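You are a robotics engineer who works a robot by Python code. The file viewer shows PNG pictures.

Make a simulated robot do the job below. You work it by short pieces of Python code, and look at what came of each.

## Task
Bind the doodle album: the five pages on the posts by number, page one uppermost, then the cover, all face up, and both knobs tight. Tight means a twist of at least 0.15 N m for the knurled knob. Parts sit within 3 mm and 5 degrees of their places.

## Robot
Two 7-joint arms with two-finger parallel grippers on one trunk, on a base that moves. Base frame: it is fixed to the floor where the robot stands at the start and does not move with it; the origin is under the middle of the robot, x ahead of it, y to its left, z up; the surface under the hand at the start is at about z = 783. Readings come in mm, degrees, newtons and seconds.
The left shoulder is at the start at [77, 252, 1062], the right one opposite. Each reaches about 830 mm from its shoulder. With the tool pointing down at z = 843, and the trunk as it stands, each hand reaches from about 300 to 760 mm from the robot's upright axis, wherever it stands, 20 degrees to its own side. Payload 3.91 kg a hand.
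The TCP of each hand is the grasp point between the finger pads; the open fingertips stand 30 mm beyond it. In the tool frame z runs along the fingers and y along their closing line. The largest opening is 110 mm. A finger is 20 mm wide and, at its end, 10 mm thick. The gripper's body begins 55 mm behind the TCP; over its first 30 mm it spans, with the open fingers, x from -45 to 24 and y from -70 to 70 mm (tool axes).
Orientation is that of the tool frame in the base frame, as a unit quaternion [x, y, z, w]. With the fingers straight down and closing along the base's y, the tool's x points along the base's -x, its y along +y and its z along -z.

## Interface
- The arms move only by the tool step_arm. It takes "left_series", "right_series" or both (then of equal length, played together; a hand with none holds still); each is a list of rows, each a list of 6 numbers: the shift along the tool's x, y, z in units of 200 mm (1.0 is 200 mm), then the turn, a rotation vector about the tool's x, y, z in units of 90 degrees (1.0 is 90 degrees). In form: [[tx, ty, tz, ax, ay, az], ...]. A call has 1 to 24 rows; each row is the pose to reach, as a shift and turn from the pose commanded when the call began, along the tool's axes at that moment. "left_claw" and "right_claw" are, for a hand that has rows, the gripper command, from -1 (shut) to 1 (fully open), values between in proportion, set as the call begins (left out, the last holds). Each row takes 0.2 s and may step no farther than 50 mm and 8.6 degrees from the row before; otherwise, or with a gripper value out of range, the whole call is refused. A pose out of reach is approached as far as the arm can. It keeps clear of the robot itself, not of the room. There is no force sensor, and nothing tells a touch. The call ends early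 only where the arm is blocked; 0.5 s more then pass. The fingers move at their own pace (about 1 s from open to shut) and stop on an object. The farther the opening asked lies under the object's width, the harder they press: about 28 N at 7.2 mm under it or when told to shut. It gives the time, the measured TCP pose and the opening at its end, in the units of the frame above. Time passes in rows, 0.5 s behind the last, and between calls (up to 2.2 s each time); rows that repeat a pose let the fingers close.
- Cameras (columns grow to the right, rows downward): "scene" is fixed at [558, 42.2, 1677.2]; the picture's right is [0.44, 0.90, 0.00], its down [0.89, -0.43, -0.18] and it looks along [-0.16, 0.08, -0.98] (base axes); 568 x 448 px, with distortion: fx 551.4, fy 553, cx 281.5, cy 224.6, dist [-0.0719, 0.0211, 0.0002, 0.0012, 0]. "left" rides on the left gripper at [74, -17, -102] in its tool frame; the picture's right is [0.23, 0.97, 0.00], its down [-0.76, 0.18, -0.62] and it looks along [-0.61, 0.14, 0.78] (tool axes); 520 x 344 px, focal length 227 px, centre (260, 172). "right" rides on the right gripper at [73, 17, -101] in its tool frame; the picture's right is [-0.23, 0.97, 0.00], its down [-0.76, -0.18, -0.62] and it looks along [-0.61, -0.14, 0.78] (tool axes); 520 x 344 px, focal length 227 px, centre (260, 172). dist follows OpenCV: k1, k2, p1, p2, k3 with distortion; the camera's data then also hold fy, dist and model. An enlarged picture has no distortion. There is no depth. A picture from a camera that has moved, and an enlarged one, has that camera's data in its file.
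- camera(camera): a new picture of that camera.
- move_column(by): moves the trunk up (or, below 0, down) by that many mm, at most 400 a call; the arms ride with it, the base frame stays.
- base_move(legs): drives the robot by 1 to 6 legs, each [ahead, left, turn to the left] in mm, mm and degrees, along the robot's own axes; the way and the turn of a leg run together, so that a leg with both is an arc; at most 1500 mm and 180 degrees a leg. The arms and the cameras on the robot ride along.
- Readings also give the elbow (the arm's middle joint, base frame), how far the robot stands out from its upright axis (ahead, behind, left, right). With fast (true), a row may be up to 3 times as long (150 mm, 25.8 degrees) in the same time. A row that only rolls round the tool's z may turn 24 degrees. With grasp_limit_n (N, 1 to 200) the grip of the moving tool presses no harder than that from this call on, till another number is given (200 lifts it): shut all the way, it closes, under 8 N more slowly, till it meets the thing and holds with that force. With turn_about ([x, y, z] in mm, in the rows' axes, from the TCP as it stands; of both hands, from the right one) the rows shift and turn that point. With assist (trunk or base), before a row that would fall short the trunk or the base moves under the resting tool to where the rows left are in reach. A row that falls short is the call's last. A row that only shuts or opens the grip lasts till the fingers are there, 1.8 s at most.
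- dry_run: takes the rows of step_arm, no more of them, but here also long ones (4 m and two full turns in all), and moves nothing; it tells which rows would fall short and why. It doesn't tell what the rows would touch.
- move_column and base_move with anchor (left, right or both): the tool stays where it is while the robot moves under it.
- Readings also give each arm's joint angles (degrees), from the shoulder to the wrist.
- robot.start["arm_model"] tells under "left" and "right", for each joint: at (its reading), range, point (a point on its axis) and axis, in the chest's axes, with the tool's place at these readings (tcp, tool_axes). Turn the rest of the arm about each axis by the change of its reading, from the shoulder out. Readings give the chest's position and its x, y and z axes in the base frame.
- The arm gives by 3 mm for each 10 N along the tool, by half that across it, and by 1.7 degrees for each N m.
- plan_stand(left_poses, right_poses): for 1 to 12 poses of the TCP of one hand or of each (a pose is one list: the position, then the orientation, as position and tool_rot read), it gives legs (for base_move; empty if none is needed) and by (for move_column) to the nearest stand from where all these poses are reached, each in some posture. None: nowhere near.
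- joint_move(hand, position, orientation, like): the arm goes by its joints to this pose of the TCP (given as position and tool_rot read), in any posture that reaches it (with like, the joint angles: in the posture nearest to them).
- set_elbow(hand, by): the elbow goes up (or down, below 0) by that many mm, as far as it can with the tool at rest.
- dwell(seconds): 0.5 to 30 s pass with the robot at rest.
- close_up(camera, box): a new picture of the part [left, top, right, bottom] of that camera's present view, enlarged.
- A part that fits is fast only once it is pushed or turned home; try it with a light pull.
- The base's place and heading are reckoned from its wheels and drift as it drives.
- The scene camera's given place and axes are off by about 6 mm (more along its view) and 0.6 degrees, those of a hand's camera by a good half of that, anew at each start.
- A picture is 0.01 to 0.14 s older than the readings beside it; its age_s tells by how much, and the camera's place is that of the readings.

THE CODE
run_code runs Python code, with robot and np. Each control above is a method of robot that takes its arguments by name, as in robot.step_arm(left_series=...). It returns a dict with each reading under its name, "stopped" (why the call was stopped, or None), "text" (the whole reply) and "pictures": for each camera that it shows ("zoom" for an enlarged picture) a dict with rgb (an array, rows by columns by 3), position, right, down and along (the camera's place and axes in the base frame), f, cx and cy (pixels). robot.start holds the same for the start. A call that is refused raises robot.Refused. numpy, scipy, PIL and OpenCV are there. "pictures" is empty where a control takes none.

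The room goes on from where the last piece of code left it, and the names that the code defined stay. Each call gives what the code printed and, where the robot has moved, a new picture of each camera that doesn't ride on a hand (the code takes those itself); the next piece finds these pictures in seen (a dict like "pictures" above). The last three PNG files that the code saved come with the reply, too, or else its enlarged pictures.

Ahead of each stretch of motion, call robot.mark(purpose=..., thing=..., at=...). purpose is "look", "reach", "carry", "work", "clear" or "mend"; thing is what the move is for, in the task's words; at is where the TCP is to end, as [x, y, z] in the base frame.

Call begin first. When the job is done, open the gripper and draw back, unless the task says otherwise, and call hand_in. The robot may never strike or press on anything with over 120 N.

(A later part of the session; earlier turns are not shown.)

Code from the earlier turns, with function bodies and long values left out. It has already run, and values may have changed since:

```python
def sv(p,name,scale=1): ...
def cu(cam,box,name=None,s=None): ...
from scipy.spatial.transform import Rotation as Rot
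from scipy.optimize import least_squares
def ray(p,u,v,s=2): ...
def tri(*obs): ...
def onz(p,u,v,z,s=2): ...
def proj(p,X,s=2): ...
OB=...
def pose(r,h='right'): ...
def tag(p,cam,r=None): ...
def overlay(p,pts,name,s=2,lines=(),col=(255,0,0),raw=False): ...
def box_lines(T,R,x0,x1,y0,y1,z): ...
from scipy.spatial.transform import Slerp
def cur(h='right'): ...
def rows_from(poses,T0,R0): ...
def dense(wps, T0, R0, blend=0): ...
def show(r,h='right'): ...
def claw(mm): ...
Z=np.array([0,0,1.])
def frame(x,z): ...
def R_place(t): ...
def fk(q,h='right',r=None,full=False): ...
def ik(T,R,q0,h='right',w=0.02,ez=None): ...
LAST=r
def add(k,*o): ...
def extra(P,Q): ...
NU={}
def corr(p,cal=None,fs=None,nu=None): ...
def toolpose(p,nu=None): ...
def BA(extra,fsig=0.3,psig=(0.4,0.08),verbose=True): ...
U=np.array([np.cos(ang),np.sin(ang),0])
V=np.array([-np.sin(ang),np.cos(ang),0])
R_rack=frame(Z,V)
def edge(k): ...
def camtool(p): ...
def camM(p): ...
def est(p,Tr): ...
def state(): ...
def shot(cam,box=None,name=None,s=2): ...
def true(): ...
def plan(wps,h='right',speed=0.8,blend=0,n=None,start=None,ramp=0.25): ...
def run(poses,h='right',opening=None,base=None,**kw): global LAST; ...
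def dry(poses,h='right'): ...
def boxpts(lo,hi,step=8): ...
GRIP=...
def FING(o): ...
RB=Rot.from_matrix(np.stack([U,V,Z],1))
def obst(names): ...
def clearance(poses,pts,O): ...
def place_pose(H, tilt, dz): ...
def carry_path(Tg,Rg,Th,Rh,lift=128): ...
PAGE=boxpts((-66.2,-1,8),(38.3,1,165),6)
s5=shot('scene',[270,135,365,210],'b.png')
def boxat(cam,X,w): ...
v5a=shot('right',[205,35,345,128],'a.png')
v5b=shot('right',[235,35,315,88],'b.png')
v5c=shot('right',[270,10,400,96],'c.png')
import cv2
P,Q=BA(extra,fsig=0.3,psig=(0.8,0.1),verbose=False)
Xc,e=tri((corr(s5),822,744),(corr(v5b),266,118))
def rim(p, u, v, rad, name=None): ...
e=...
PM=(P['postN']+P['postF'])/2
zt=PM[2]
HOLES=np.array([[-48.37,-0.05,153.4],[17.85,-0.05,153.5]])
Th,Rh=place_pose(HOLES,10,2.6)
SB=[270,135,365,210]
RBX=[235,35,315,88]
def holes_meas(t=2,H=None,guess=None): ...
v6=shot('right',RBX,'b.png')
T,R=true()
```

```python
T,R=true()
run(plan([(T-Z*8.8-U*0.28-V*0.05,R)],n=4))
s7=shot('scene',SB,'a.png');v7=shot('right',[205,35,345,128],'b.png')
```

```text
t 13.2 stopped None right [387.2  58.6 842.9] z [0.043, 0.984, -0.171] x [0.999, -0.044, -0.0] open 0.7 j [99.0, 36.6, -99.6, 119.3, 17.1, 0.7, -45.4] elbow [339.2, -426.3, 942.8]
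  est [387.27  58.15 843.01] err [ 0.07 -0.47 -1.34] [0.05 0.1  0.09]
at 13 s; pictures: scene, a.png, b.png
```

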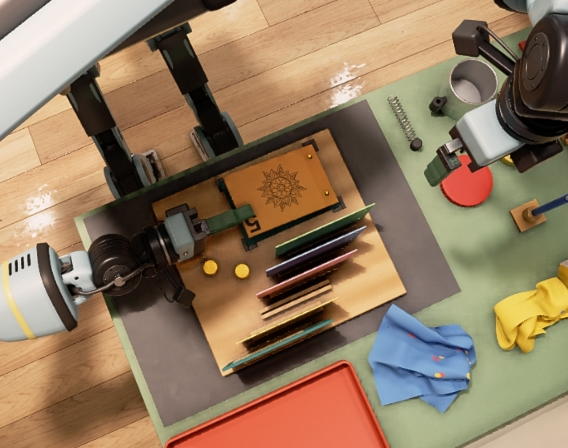

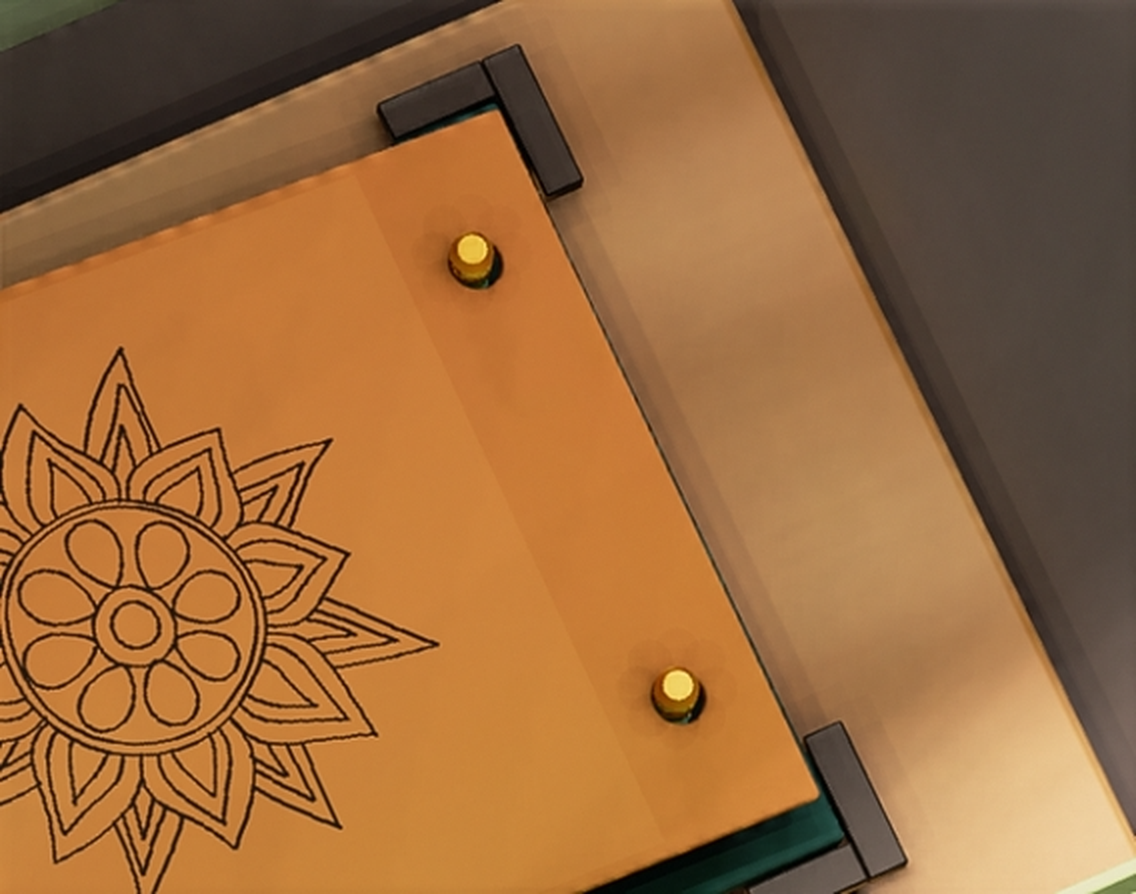

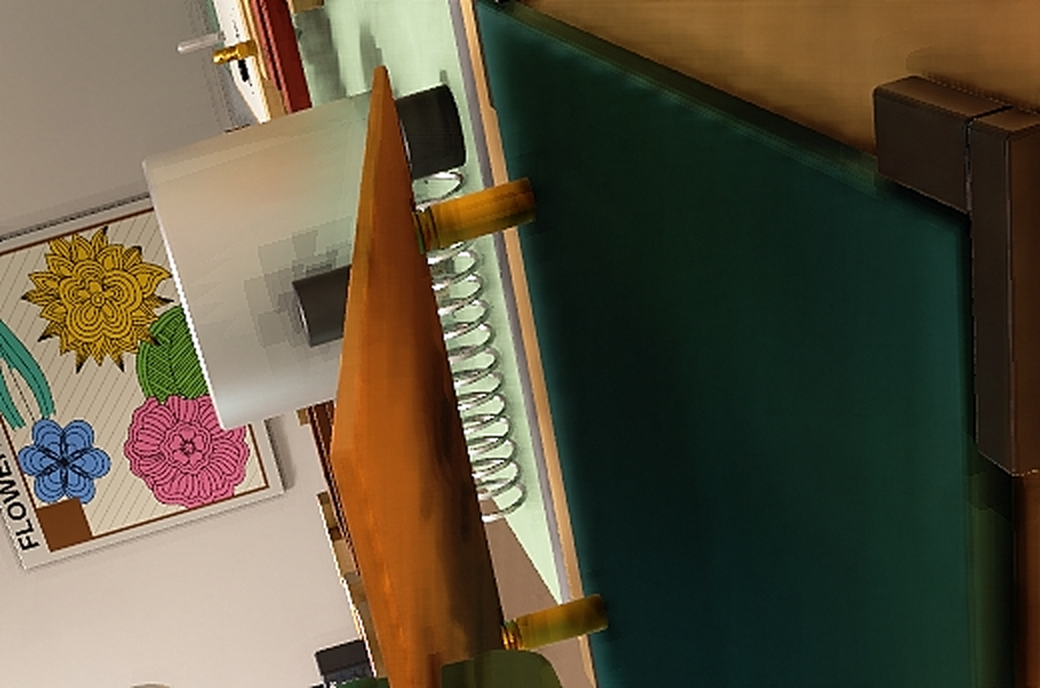

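```python
def release(opening,thing):
    T,R=true();Te=T-V*42+Z*3
    robot.mark(purpose='clear',thing=thing,at=[float(x) for x in Te])
    run([(T,R)]*3+plan([(Te,R)],n=5),opening=opening)
release(42,'page five')
s8=shot('scene',[205,130,365,256],'a.png');v8=shot('right',[225,20,425,152],'b.png')
```

```text
t 15.6 stopped None right [385.8  16.9 846.7] z [0.045, 0.984, -0.171] x [0.999, -0.046, -0.002] open 42.2 j [101.7, 43.8, -102.4, 122.5, 16.5, 5.1, -44.8] elbow [316.2, -460.6, 965.5]
  est [386.4   16.7  846.58] err [0.8  0.53 0.56] [-0.07 -0.12 -0.1 ]
at 16 s; pictures: scene, a.png, b.png
```

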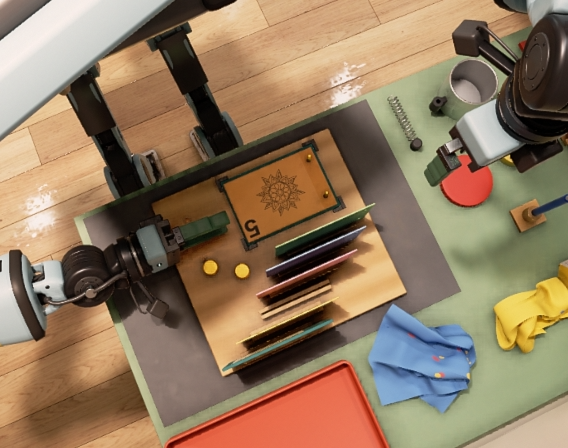

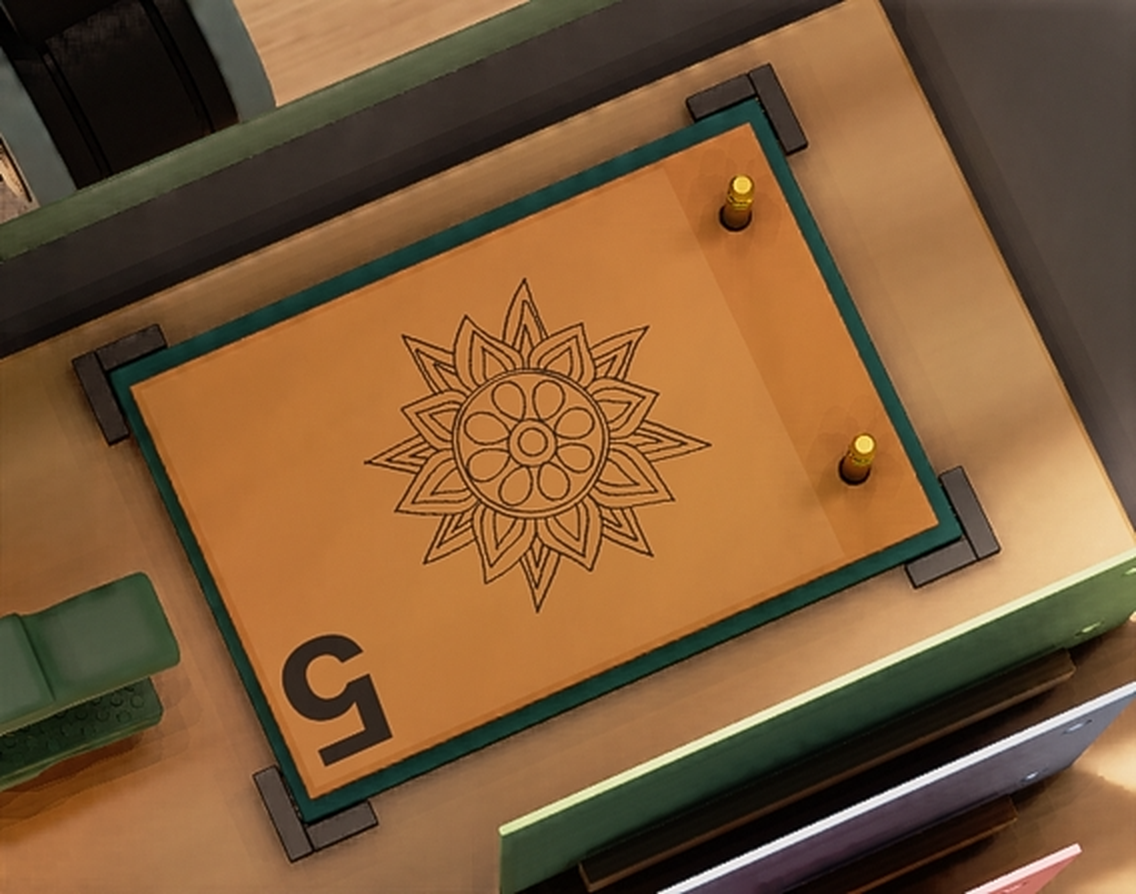

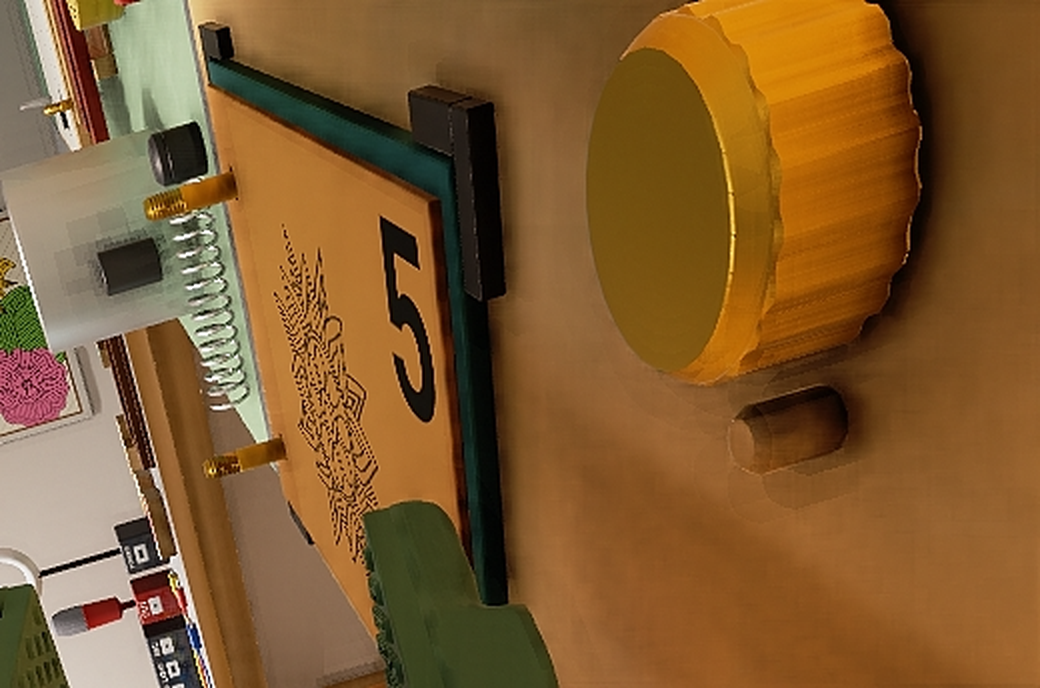

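```python
add('postF',(v8,146,208));add('postN',(v8,204,468));add('peg',(v8,740,441));add('knobA',(v8,653,211))
P,Q=BA(extra,fsig=0.3,psig=(0.8,0.1),verbose=False)
for k in('postN','postF','postNb','knobA','knobB','peg','b_TR','b_BRback'):print(k,P[k],np.array([np.linalg.norm(proj(corr(p),P[k])-[u,v])*np.linalg.norm(P[k]-p['position'])/p['f']/2 for p,u,v in OB[k]]))
BZ=795.5
def reach_path(E,back=8,n=None):
    T,R=true();sl=Slerp([0,1],Rot.concatenate([R,R_rack]));pre=E-V*(back+52)
    mid=(T+pre)/2;mid[2]=892;mid-=V*max(0,(mid-pre)@V)
    a=T+Z*26-V*5
    return [(a,sl(0.08)),(mid,sl(0.6)),(pre+Z*4,R_rack),(E-V*(back+30),R_rack),(E-V*back,R_rack)]
E4=edge('b_TR');wps=reach_path(E4)
fine=plan(wps,n=60,blend=0.5)
print(clearance(fine,np.vstack([GRIP,FING(11)]),obst(['g','b','p','y','c'])))
print(clearance(fine[:20],np.vstack([FING(42)]),obst(['g','b','p','y','c'])))
path=plan(wps,n=19,blend=0.5,ramp=0.15);dry(path)
print(max(np.degrees((path[i][1].inv()*path[i+1][1]).magnitude()) for i in range(len(path)-1)))
for T,R in path: print(T,round(np.degrees((R*R_rack.inv()).magnitude()),1))
```

```text
{'scene': array([ 2.47, -1.14,  2.01, -0.25,  0.69,  0.35]), 'right': array([ -3.2 ,   2.55, -10.3 ,   0.2 ,  -0.11,  -0.12]), 'left': array([ 1.95, -1.14,  1.1 , -0.39,  0.37,  0.12])} {'scene': np.float64(-0.055712469289378994), 'right': np.float64(0.0720942962467647), 'left': np.float64(0.08843146020081322)} {0: array([ 0.43, -0.09, -0.95, -0.08, -0.08, -0.07]), 1: array([ 0.28, -0.26,  0.6 ,  0.03, -0.01,  0.08]), 4.0: array([ 0.25, -0.27,  0.27,  0.05,  0.04, -0.02]), 5.6: array([-0.29,  0.15,  0.2 , -0.02,  0.  ,  0.02]), 11.0: array([-0.43,  0.23,  0.1 , -0.07, -0.04, -0.07]), 15.6: array([-0.59,  0.21, -0.09,  0.03, -0.02,  0.03])} cost 97.84196616176287 sd [1.56 1.35 2.8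  0.09 0.11 0.06 0.19 0.51 0.72 0.07 0.06 0.07]
postN [345.45 210.51 822.43] [0.22 0.19 0.14 0.36 0.27 0.45]
postF [411.6  207.94 822.59] [0.21 0.04 0.31 0.05 0.31 0.4 ]
postNb [345.27 210.46 798.82] [0.15 0.25 0.22 0.22 0.13]
knobA [435.3   -9.65 806.83] [0.05 0.16 0.15 0.12]
knobB [462.55  33.   806.86] [0.08 0.05 0.12 0.21]
peg [418.01 -13.89 802.09] [0.14 1.03 0.35 0.14]
b_TR [487.63  64.23 899.8 ] [0.11 0.13 0.13 0.07 0.11]
b_BRback [488.47  64.11 795.48] [0.04 0.21 0.11]
{'g': (7.9, 59), 'b': (4.4, 59), 'p': (3.7, 53), 'y': (19.1, 59), 'c': (42.5, 52), 'knobA': (15.8, 59), 'knobB': (33.8, 59), 'peg': (34.2, 0), 'peg2': (34.6, 0), 'board': (7.1, 0), 'table': (17.6, 0)}
{'g': (63.2, 19), 'b': (60.6, 19), 'p': (77.4, 19), 'y': (124.7, 19), 'c': (149.0, 19), 'knobA': (26.6, 0), 'knobB': (49.1, 17), 'peg': (23.0, 0), 'peg2': (26.3, 0), 'board': (14.5, 0), 'table': (25.0, 0)}
every row is in reach
6.1161057040192075
[385.78  16.09 850.79] 89.3
[385.94  13.92 862.04] 85.9
[388.75  11.72 872.91] 80.5
[394.97  10.85 876.17] 74.4
[401.43  10.12 878.7 ] 68.2
[407.88   9.38 881.24] 62.1
[414.34   8.64 883.78] 56.0
[420.8    7.91 886.31] 49.9
[427.26   7.17 888.85] 43.8
[433.91   6.47 890.73] 37.7
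[441.66   6.   888.74] 31.6
[450.09   5.67 884.43] 25.4
[458.51   5.33 880.12] 19.3
[466.93   5.   875.81] 13.2
[475.35   4.67 871.49] 7.1
[482.89   8.73 866.93] 1.7
[486.13  29.97 863.45] 0.0
[486.89  49.29 862.5 ] 0.0
[487.17  56.24 862.5 ] 0.0
at 16 s; pictures: scene
```

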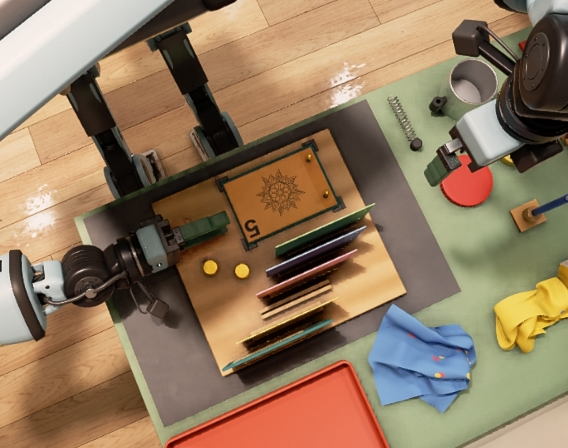

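```python
def reach_path(E,stop=46):
    T,R=true();sl=Slerp([0,1],Rot.concatenate([R,R_rack]));pre=E-V*(stop+20)
    mid=(T+pre)/2;mid[2]=890;mid-=V*max(0,(mid-pre)@V)
    a=T+Z*26-V*5
    return [(a,sl(0.08)),(mid,sl(0.6)),(pre+Z*4,R_rack),(E-V*stop,R_rack)]
def fixpose(obs,sig=0.15):
    # obs: (picture,u,v,X) with X a world point (hand camera) or a tool point (scene camera)
    t=LAST['time']
    def f(n):
        nu=dict(NU);nu[t]=n;r=[n[:3]/0.8,n[3:]/0.08]
        for p,u,v,X in obs:
            if p['cam']=='scene': T,R=toolpose(p,nu);X=T+R.apply(X)
            r.append((proj(corr(p,nu=nu),X)-[u,v])*np.linalg.norm(X-p['position'])/p['f']/2/sig)
        return np.concatenate(r)
    s=least_squares(f,np.zeros(6),loss='soft_l1');NU[t]=s.x;print('fix',s.x,'res',s.fun[6:]*sig,'true',true()[0])
def go_page(key,thing,rest):
    E=edge(key+'_TR');wps=reach_path(E)
    print(clearance(plan(wps,n=60,blend=0.5),np.vstack([GRIP,FING(11)]),obst(rest)))
    robot.mark(purpose='reach',thing=thing,at=[float(x) for x in E-V*8])
    run(plan(wps,n=17,blend=0.5,ramp=0.15),opening=11)
    p=shot('right',[170,30,340,142]);overlay(p,[P[k+s] for k in rest if k!='c' for s in('_TR','_TL')],'a.png')
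    for k in rest:
        if k!='c': print(k,proj(corr(p),P[k+'_TR']),proj(corr(p),P[k+'_TL']))
    return p
pv=go_page('b','page four',['g','b','p','y','c'])
```

```text
{'g': (41.7, 59), 'b': (15.6, 59), 'p': (7.7, 54), 'y': (31.4, 59), 'c': (43.5, 56), 'knobA': (30.7, 0), 'knobB': (43.7, 59), 'peg': (34.2, 0), 'peg2': (34.6, 0), 'board': (7.1, 0), 'table': (17.6, 0)}
t 19.4 stopped None right [485.6  19.4 864.2] z [0.035, 0.999, 0.003] x [0.005, -0.003, 1.0] open 11.4 j [89.0, 37.1, -80.9, 100.5, -14.1, 26.0, -104.8] elbow [316.2, -429.6, 909.0]
  est [486.48  19.21 863.75] err [0.81 0.95 1.25] [0.25 0.34 0.22]
g [321.22 284.49] [422.57  75.42]
b [505.76 298.26] [533.7   64.24]
p [763.38 317.07] [666.75  50.31]
y [1762.68  389.56] [1028.59   13.95]
at 19 s; pictures: scene, a.png
```

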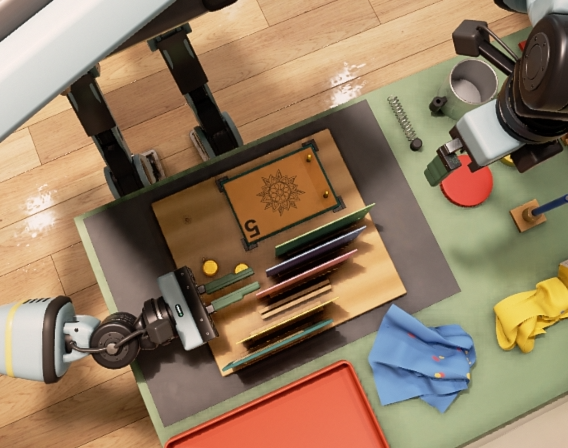

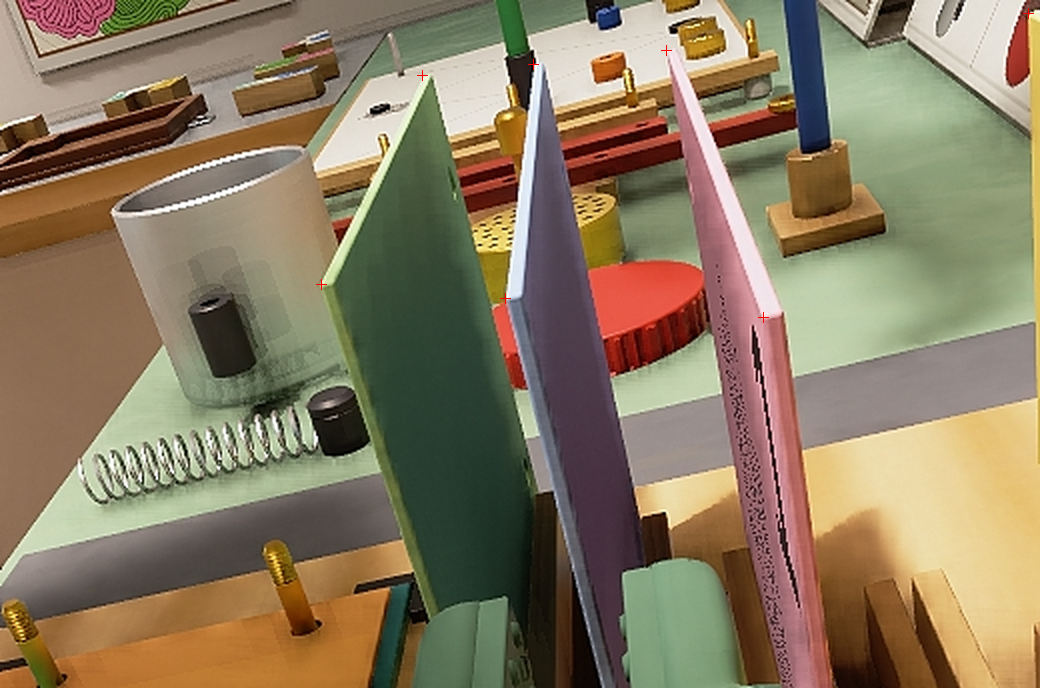

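```python
fixpose([(pv,328,286,P['g_TR']),(pv,516,299,P['b_TR']),(pv,774,316,P['p_TR']),(pv,428,76,P['g_TL']),(pv,540,64,P['b_TL']),(pv,674,50,P['p_TL'])])
def grip_page(E,back=8):
    run(plan([(E-V*back,R_rack)],n=4))
    T,R=true();run([(T,R)],opening=0)
grip_page(edge('b_TR'))
def page_holes(key):
    T,R=true();c=R.inv().apply(P[key+'_TL']-T);d=R.inv().apply(V);d[1]=0;d/=np.linalg.norm(d);e=np.array([d[2],0,-d[0]])
    print('corner in tool',c);c[1]=0
    return np.array([c-d*12.35-e*85.45,c-d*12.35-e*19.25])
HOLES=page_holes('b');print(HOLES)
p=shot('right',[170,30,340,142]);overlay(p,[P[k+s] for k in 'gbp' for s in('_TR','_TL')],'a.png');pv=p
for k in 'gbp': print(k,proj(corr(p),P[k+'_TR']),proj(corr(p),P[k+'_TL']))
```

```text
fix [-0.96  0.57  0.11  0.03  0.04  0.07] res [ 0.13 -0.14 -0.11 -0.03  0.09  0.14  0.04 -0.1  -0.05  0.07 -0.11  0.05] true [485.52  19.79 863.86]
t 20.6 stopped None right [487.4  54.4 861.9] z [0.043, 0.999, 0.001] x [-0.001, -0.001, 1.0] open 11.4 j [89.5, 31.9, -81.6, 98.3, -15.6, 22.4, -104.2] elbow [331.2, -400.2, 903.6]
  est [488.24  54.3  862.07] err [ 1.07 -1.94 -0.43] [ 0.07 -0.1  -0.32]
t 21.2 stopped None right [487.3  54.4 862. ] z [0.044, 0.999, 0.002] x [-0.002, -0.002, 1.0] open 1.1 j [89.5, 31.9, -81.6, 98.3, -15.6, 22.4, -104.1] elbow [331.2, -400.2, 903.6]
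  est [488.13  54.29 862.12] err [-0.11 -0.    0.06] [-0.    0.01  0.01]
corner in tool [ 37.37  -1.74 166.93]
[[-48.06   0.   154.48]
 [ 18.14   0.   154.56]]
g [265.07 363.55] [395.31  94.88]
b [486.14 397.92] [518.67  85.4 ]
p [818.36 448.74] [669.13  73.24]
at 21 s; pictures: scene, a.png
```

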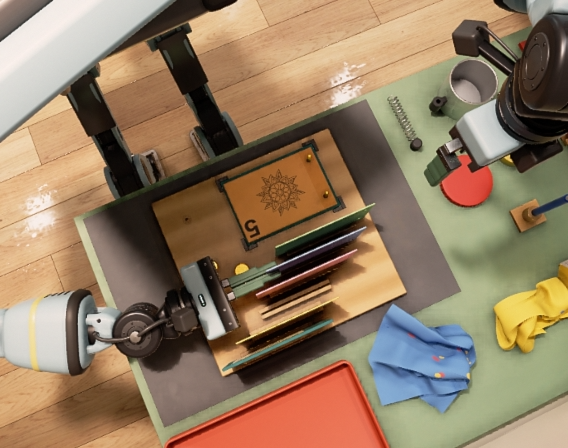

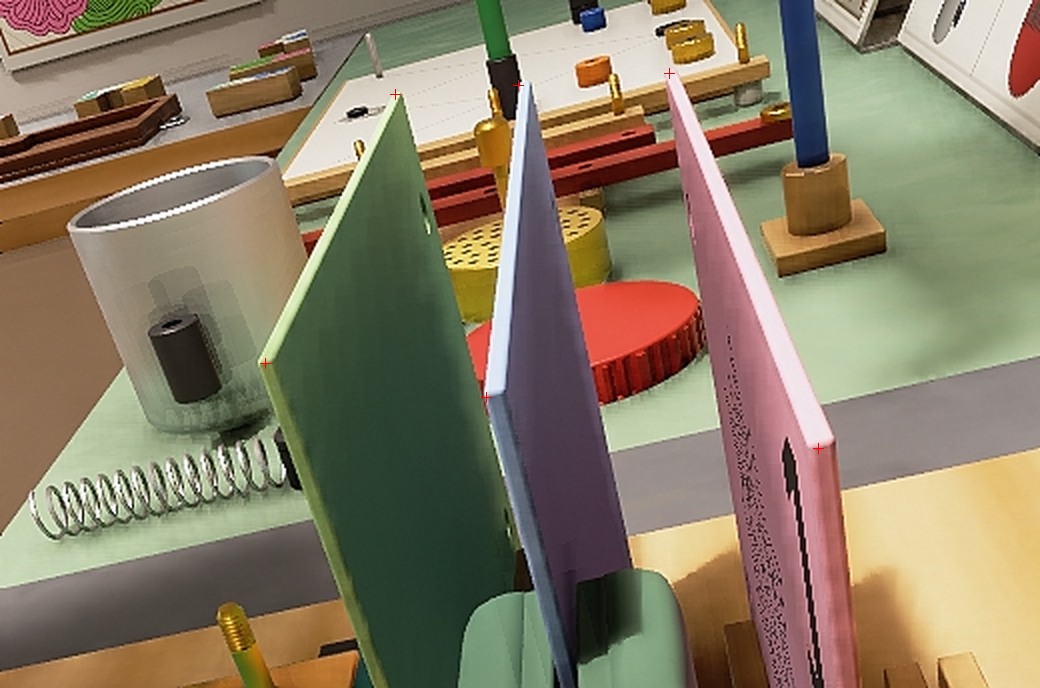

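```python
fixpose([(pv,266,362,P['g_TR']),(pv,398,95,P['g_TL']),(pv,820,443,P['p_TR']),(pv,672,73,P['p_TL'])])
HOLES=page_holes('b');print(HOLES)
PM=(P['postN']+P['postF'])/2;P['postN'][2]=P['postF'][2]=PM[2]
def carry(thing,rest,tilt=10,dz=8,t=2,lift=126,page=None):
    Tg,Rg=true();Th,Rh=place_pose(HOLES,tilt,dz);wps=carry_path(Tg,Rg,Th,Rh,lift)
    fine=plan(wps,n=80,blend=0.6);O=obst(rest)
    c1=clearance(fine,np.vstack([GRIP,FING(2)]),O);c2=clearance(fine[10:],PAGE if page is None else page,O);print(c1);print(c2)
    assert min(v[0] for v in list(c1.values())+list(c2.values()))>5
    robot.mark(purpose='carry',thing=thing,at=[float(x) for x in Th-Z*(dz+5)])
    run(plan(wps,n=21,blend=0.6,ramp=0.17))
    return look(t)
def look(t=2):
    s,c=holes_meas(t);v=shot('right',RBX,'b.png');print('tip pred',proj(corr(v),P['postF']));return s,c,v
M=carry('page four',['g','p','y','c'])
```

```text
fix [-0.2   0.01 -0.2   0.1   0.01  0.08] res [ 0.1  -0.05 -0.03 -0.01  0.02  0.13 -0.08 -0.03] true [487.93  54.3  861.93]
corner in tool [ 37.29  -1.31 166.99]
[[-48.13   0.   154.4 ]
 [ 18.07   0.   154.59]]
{'g': (13.6, 0), 'p': (7.3, 0), 'y': (18.6, 13), 'c': (41.9, 0), 'knobA': (14.7, 79), 'knobB': (35.4, 0), 'peg': (12.7, 79), 'peg2': (15.2, 79), 'board': (16.6, 0), 'table': (27.1, 0)}
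{'g': (18.9, 17), 'p': (21.7, 0), 'y': (71.9, 0), 'c': (96.3, 0), 'knobA': (76.0, 0), 'knobB': (32.8, 0), 'peg': (91.2, 69), 'peg2': (92.3, 69), 'board': (32.2, 69), 'table': (42.7, 69)}
t 25.7 stopped None right [386.5  56.  856. ] z [0.036, 0.984, -0.175] x [0.999, -0.037, 0.0] open 1.1 j [101.9, 37.1, -100.4, 120.9, 17.9, 0.1, -43.9] elbow [339.0, -429.5, 956.7]
  est [387.1   56.61 856.17] err [-0.09  0.03 -1.17] [-0.47  0.08  0.17]
postN pred [473.66 230.72] rim [473.35 237.16] 26.0 0.32 mid rel [ 0.26 -0.77  5.71]
postF pred [682.26 669.7 ] rim [681.67 675.69] 26.6 0.24 mid rel [ 0.16 -0.58  5.64]
tip pred [391.62 362.86]
at 26 s; pictures: scene, a.png, b.png
```

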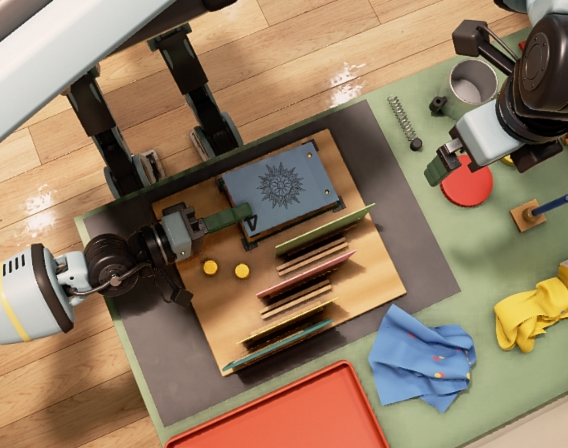

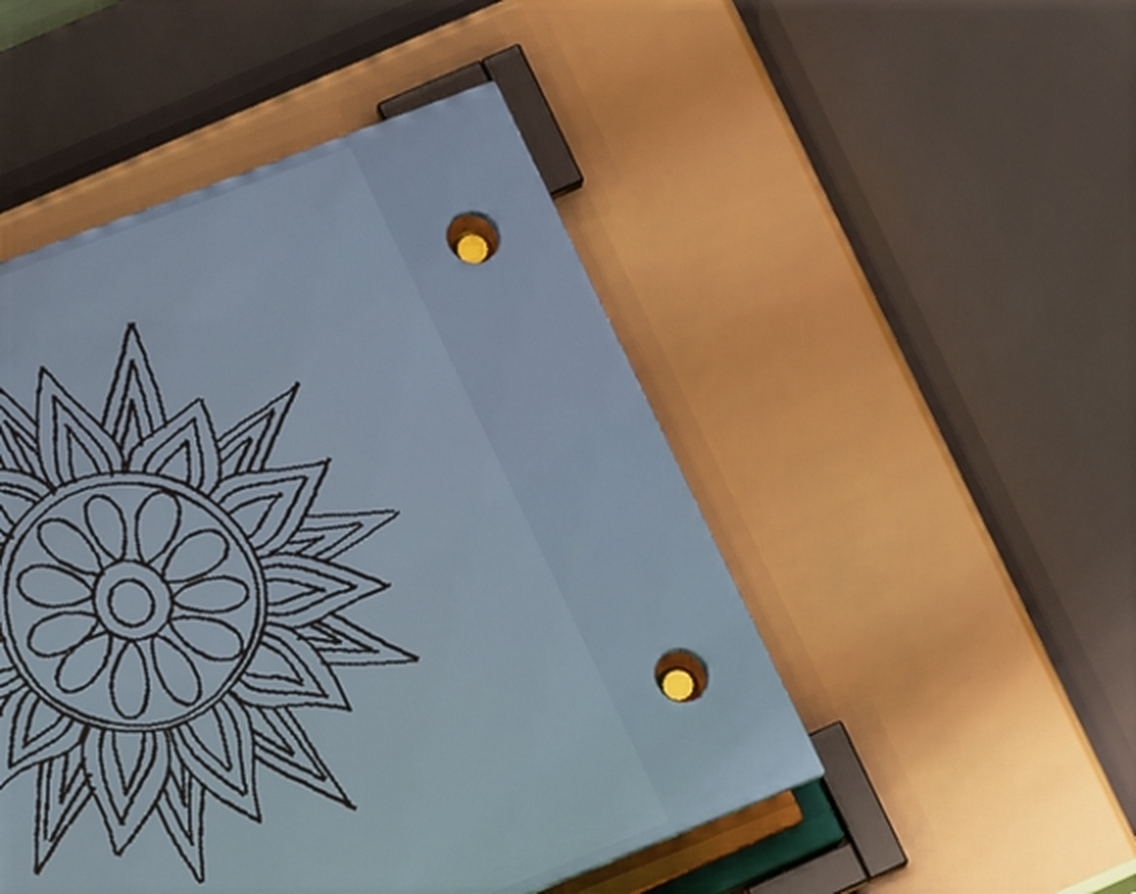

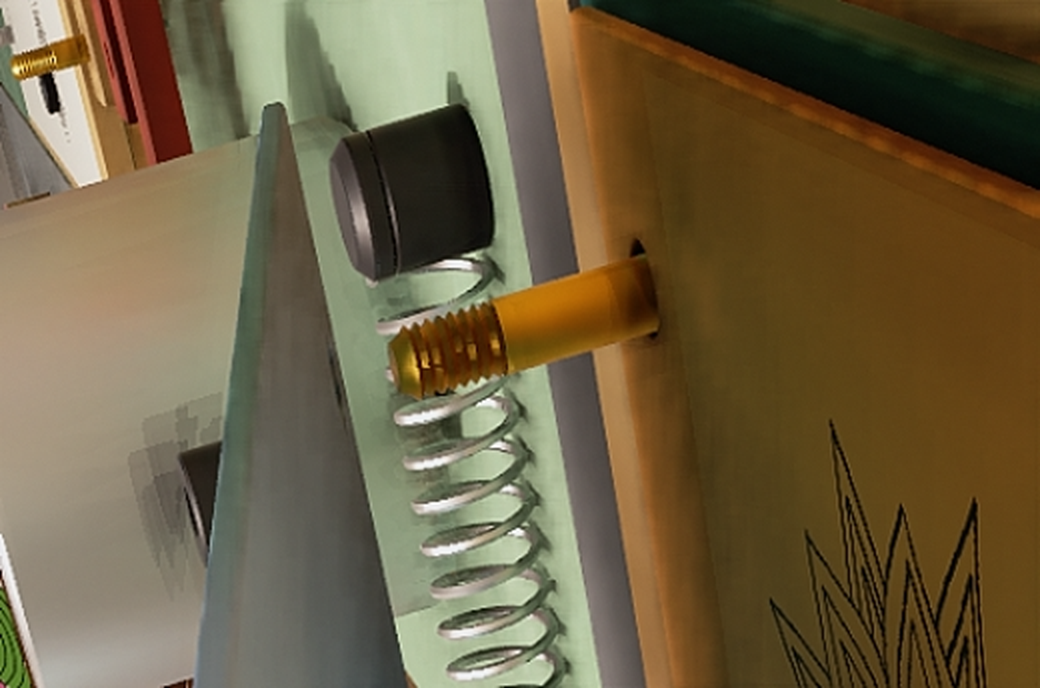

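```python
def insert(du,dv,h,depth=5.3,yaw=0):
    T,R=true();C=T+R.apply(HOLES.mean(0));D=Rot.from_euler('z',yaw,degrees=True);R2=D*R;T2=C+D.apply(T-C)-U*du-V*dv
    run([(T2-Z*max(0,h-4)*0.6,R2),(T2-Z*max(0,h-2.5),R2),(T2-Z*(h+0.5),R2),(T2-Z*(h+depth-1.5),R2),(T2-Z*(h+depth),R2)])
    shot('scene',SB,'a.png');shot('right',[205,35,345,128],'b.png')
insert(0.2,-0.68,5.7,yaw=-0.15)
```

```text
t 27.0 stopped None right [385.7  56.1 845.3] z [0.036, 0.983, -0.178] x [0.999, -0.037, 0.0] open 1.1 j [100.1, 36.8, -100.2, 119.9, 17.0, 0.6, -44.7] elbow [341.3, -427.6, 950.7]
  est [385.72  56.31 845.06] err [-0.81 -0.96 -0.11] [ 0.09 -0.11  0.19]
at 27 s; pictures: scene, a.png, b.png
```

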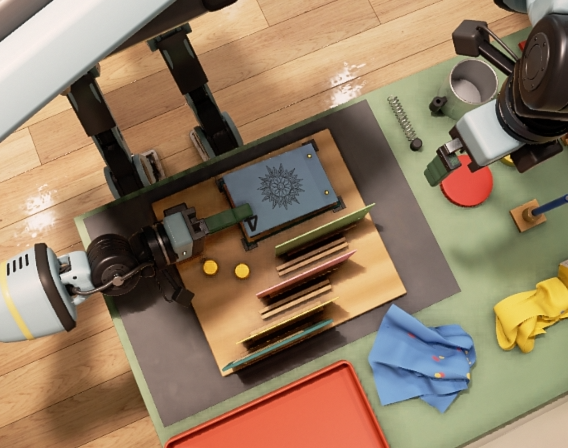

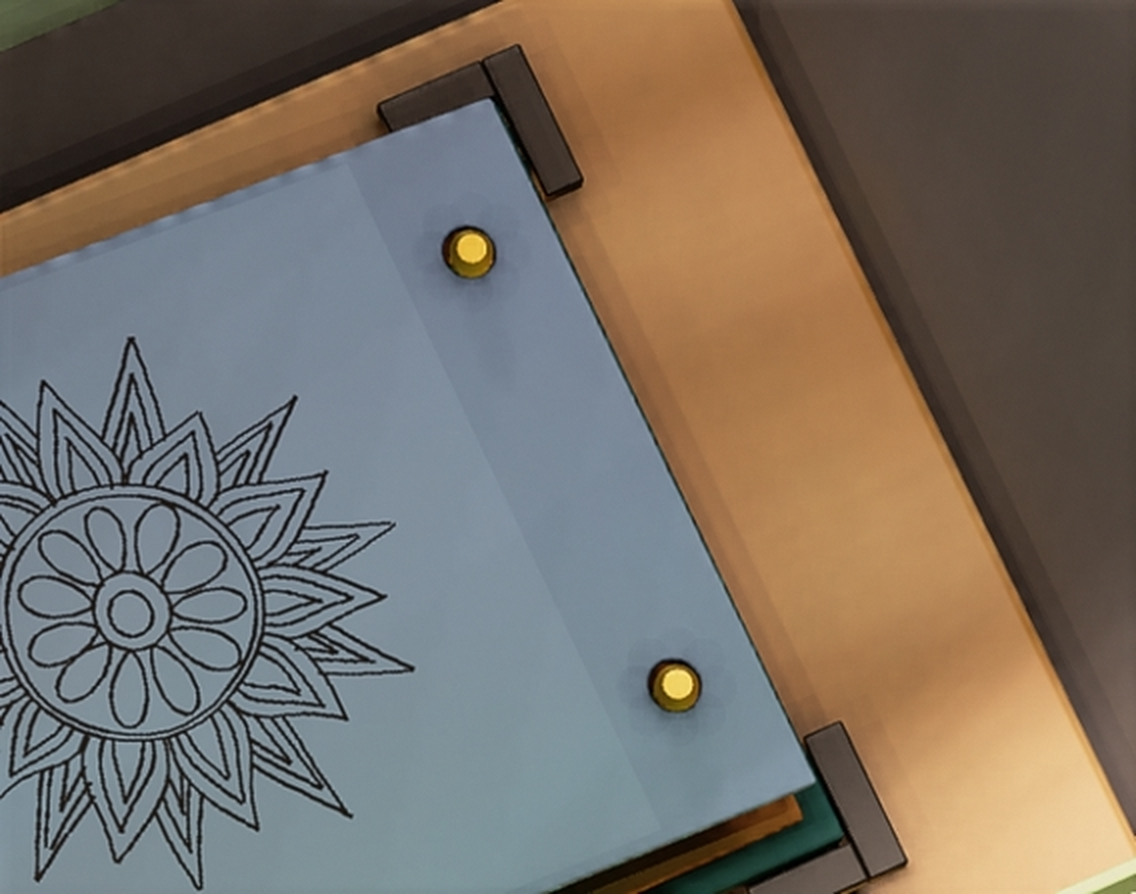

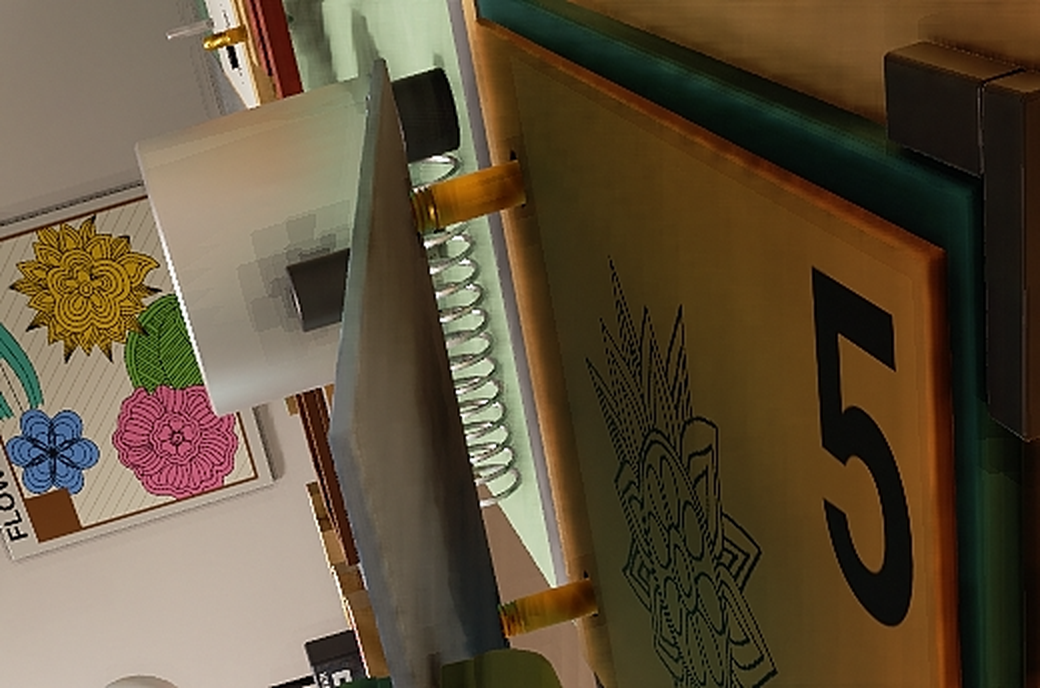

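```python
release(42,'page four')
shot('scene',[205,130,365,256],'b.png');shot('right',[225,20,425,152],'c.png')
wps=reach_path(edge('y_TR'));print(clearance(plan(wps,n=60,blend=0.5),np.vstack([GRIP,FING(11)]),obst(['g','p','y','c'])))
dry(plan(wps,n=17,blend=0.5,ramp=0.15))
```

```text
t 29.4 stopped None right [383.5  15.5 849.3] z [0.044, 0.983, -0.18] x [0.999, -0.044, 0.003] open 42.2 j [102.5, 44.1, -102.8, 123.2, 16.3, 4.7, -44.3] elbow [319.2, -465.9, 969.1]
  est [384.63  15.68 848.83] err [0.57 1.33 0.77] [-0.03 -0.08 -0.34]
{'g': (79.3, 0), 'p': (74.5, 59), 'y': (15.6, 59), 'c': (6.9, 55), 'knobA': (32.9, 0), 'knobB': (58.2, 0), 'peg': (36.3, 0), 'peg2': (36.1, 0), 'board': (9.8, 0), 'table': (20.3, 0)}
every row is in reach
at 29 s; pictures: scene, b.png, c.png
```

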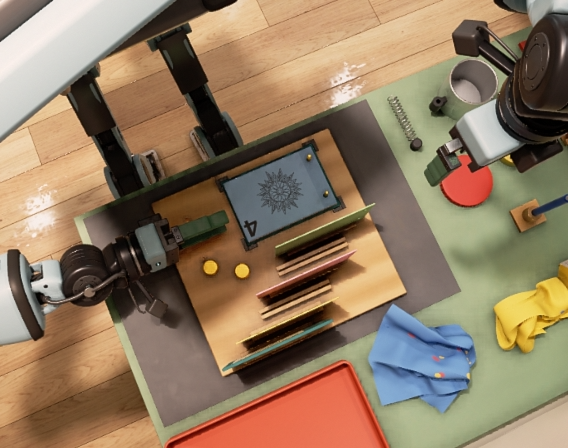

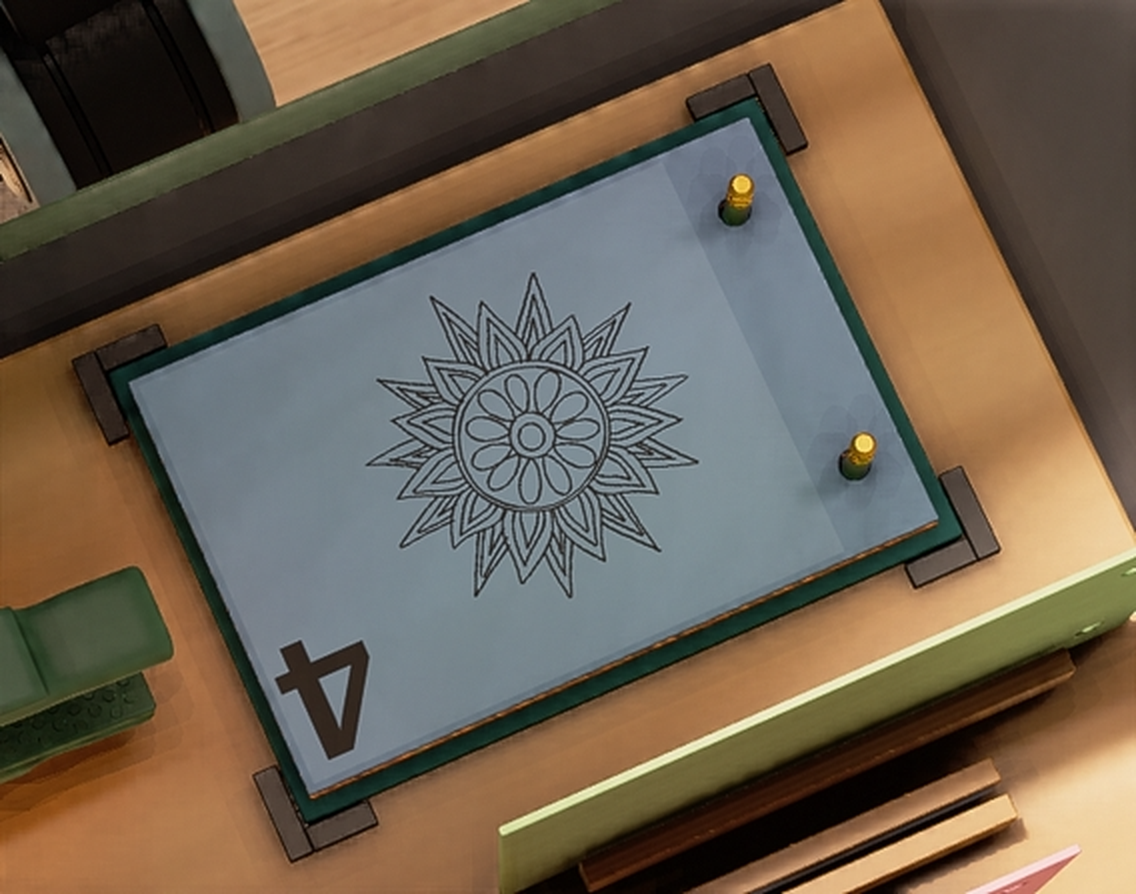

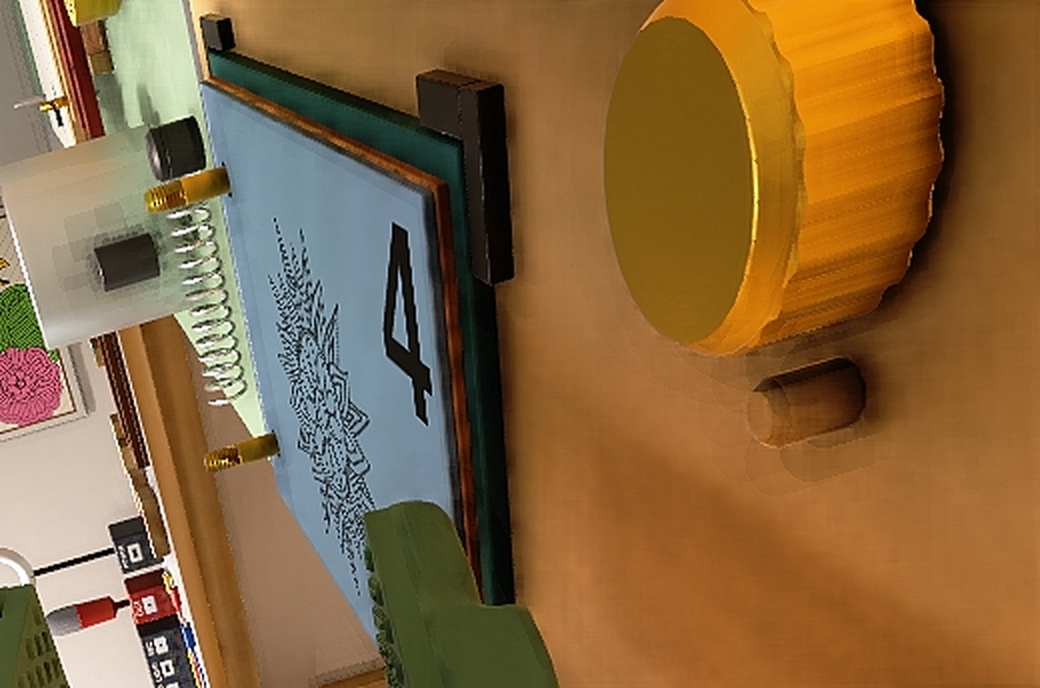

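```python
def go_page(key,thing,rest,E=None,opening=11,box=[170,30,340,142]):
    E=edge(key+'_TR') if E is None else E;wps=reach_path(E)
    print(clearance(plan(wps,n=60,blend=0.5),np.vstack([GRIP,FING(opening)]),obst(rest)))
    robot.mark(purpose='reach',thing=thing,at=[float(x) for x in E-V*8])
    run(plan(wps,n=17,blend=0.5,ramp=0.15),opening=opening)
    return rackview(rest,box)
def rackview(rest,box=[170,30,340,142]):
    p=shot('right',box);ks=[k+s+('f' if k=='c' else '') for k in rest for s in('_TR','_TL')];overlay(p,[P[k] for k in ks],'a.png')
    for k in ks: print(k,proj(corr(p),P[k]))
    return p
pv=go_page('y','page three',['g','p','y','c'],box=[170,20,355,142])
```

```text
{'g': (79.3, 0), 'p': (74.5, 59), 'y': (15.6, 59), 'c': (6.9, 55), 'knobA': (32.9, 0), 'knobB': (58.2, 0), 'peg': (36.3, 0), 'peg2': (36.1, 0), 'board': (9.8, 0), 'table': (20.3, 0)}
t 33.2 stopped None right [557.4 -63.2 862.4] z [0.039, 0.999, 0.005] x [-0.001, -0.005, 1.0] open 10.9 j [94.7, 40.3, -82.9, 84.7, -6.1, 44.0, -108.7] elbow [321.2, -443.4, 939.5]
  est [558.17 -62.86 862.89] err [ 0.59 -0.11  0.39] [ 0.32 -0.03 -0.04]
g_TR [-19.24 287.63]
g_TL [158.44 144.58]
p_TR [164.03 300.19]
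p_TL [298.78 130.3 ]
y_TR [465.15 320.27]
y_TL [488.28 111.6 ]
c_TRf [673.76 241.63]
c_TLf [591.08  40.72]
at 33 s; pictures: scene, a.png
```

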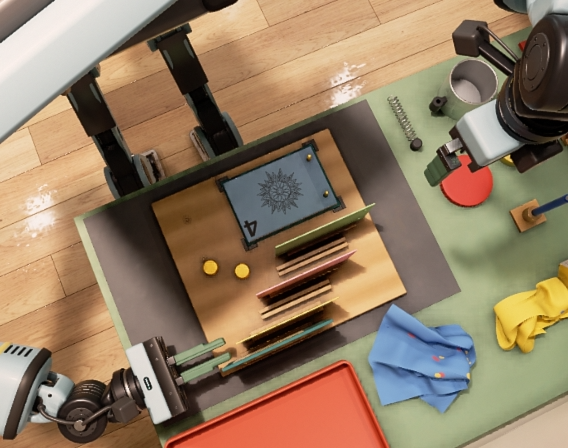

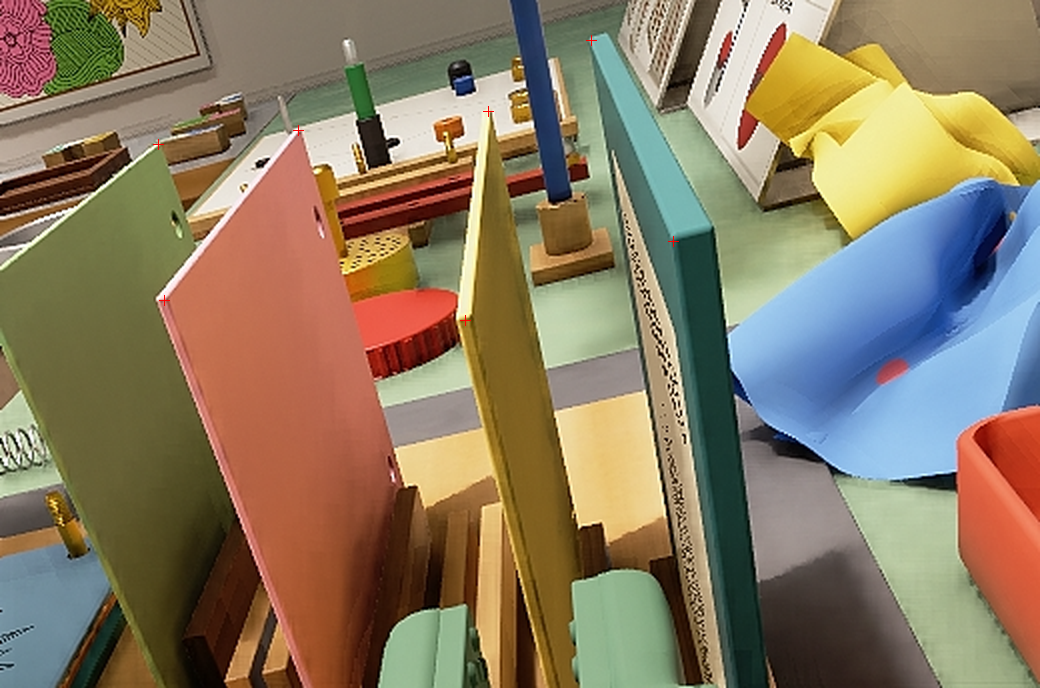

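```python
fixpose([(pv,163,298,P['p_TR']),(pv,297,131,P['p_TL']),(pv,464,318,P['y_TR']),(pv,488,112,P['y_TL']),(pv,672,238,P['c_TRf']),(pv,591,40,P['c_TLf'])])
grip_page(edge('y_TR'))
pv=rackview(['p','y','c'],[170,20,355,142])
```

```text
fix [ 0.05  0.13 -0.38  0.09 -0.01 -0.02] res [-0.02  0.17  0.35 -0.1   0.   -0.01 -0.08 -0.1   0.07 -0.01 -0.13  0.1 ] true [558.22 -62.73 862.51]
t 34.3 stopped None right [558.1 -24.6 862.3] z [0.04, 0.999, -0.004] x [0.004, 0.004, 1.0] open 10.9 j [95.1, 36.0, -83.1, 84.5, -7.6, 39.8, -107.3] elbow [330.2, -423.2, 933.1]
  est [558.57 -25.01 862.49] err [-0.52 -0.22 -0.01] [-0.22  0.24 -0.06]
t 34.9 stopped None right [558.9 -25.2 862.1] z [0.042, 0.999, -0.004] x [0.002, 0.004, 1.0] open 0.8 j [95.1, 36.0, -83.1, 84.4, -7.6, 39.8, -107.4] elbow [334.4, -424.5, 934.5]
  est [559.31 -25.34 862.15] err [ 0.74 -0.33 -0.34] [-0.05 -0.18 -0.02]
p_TR [ 99.53 368.47]
p_TL [272.96 144.02]
y_TR [453.63 425.98]
y_TL [482.89 128.29]
c_TRf [731.68 364.54]
c_TLf [600.24  50.59]
at 35 s; pictures: scene, a.png
```

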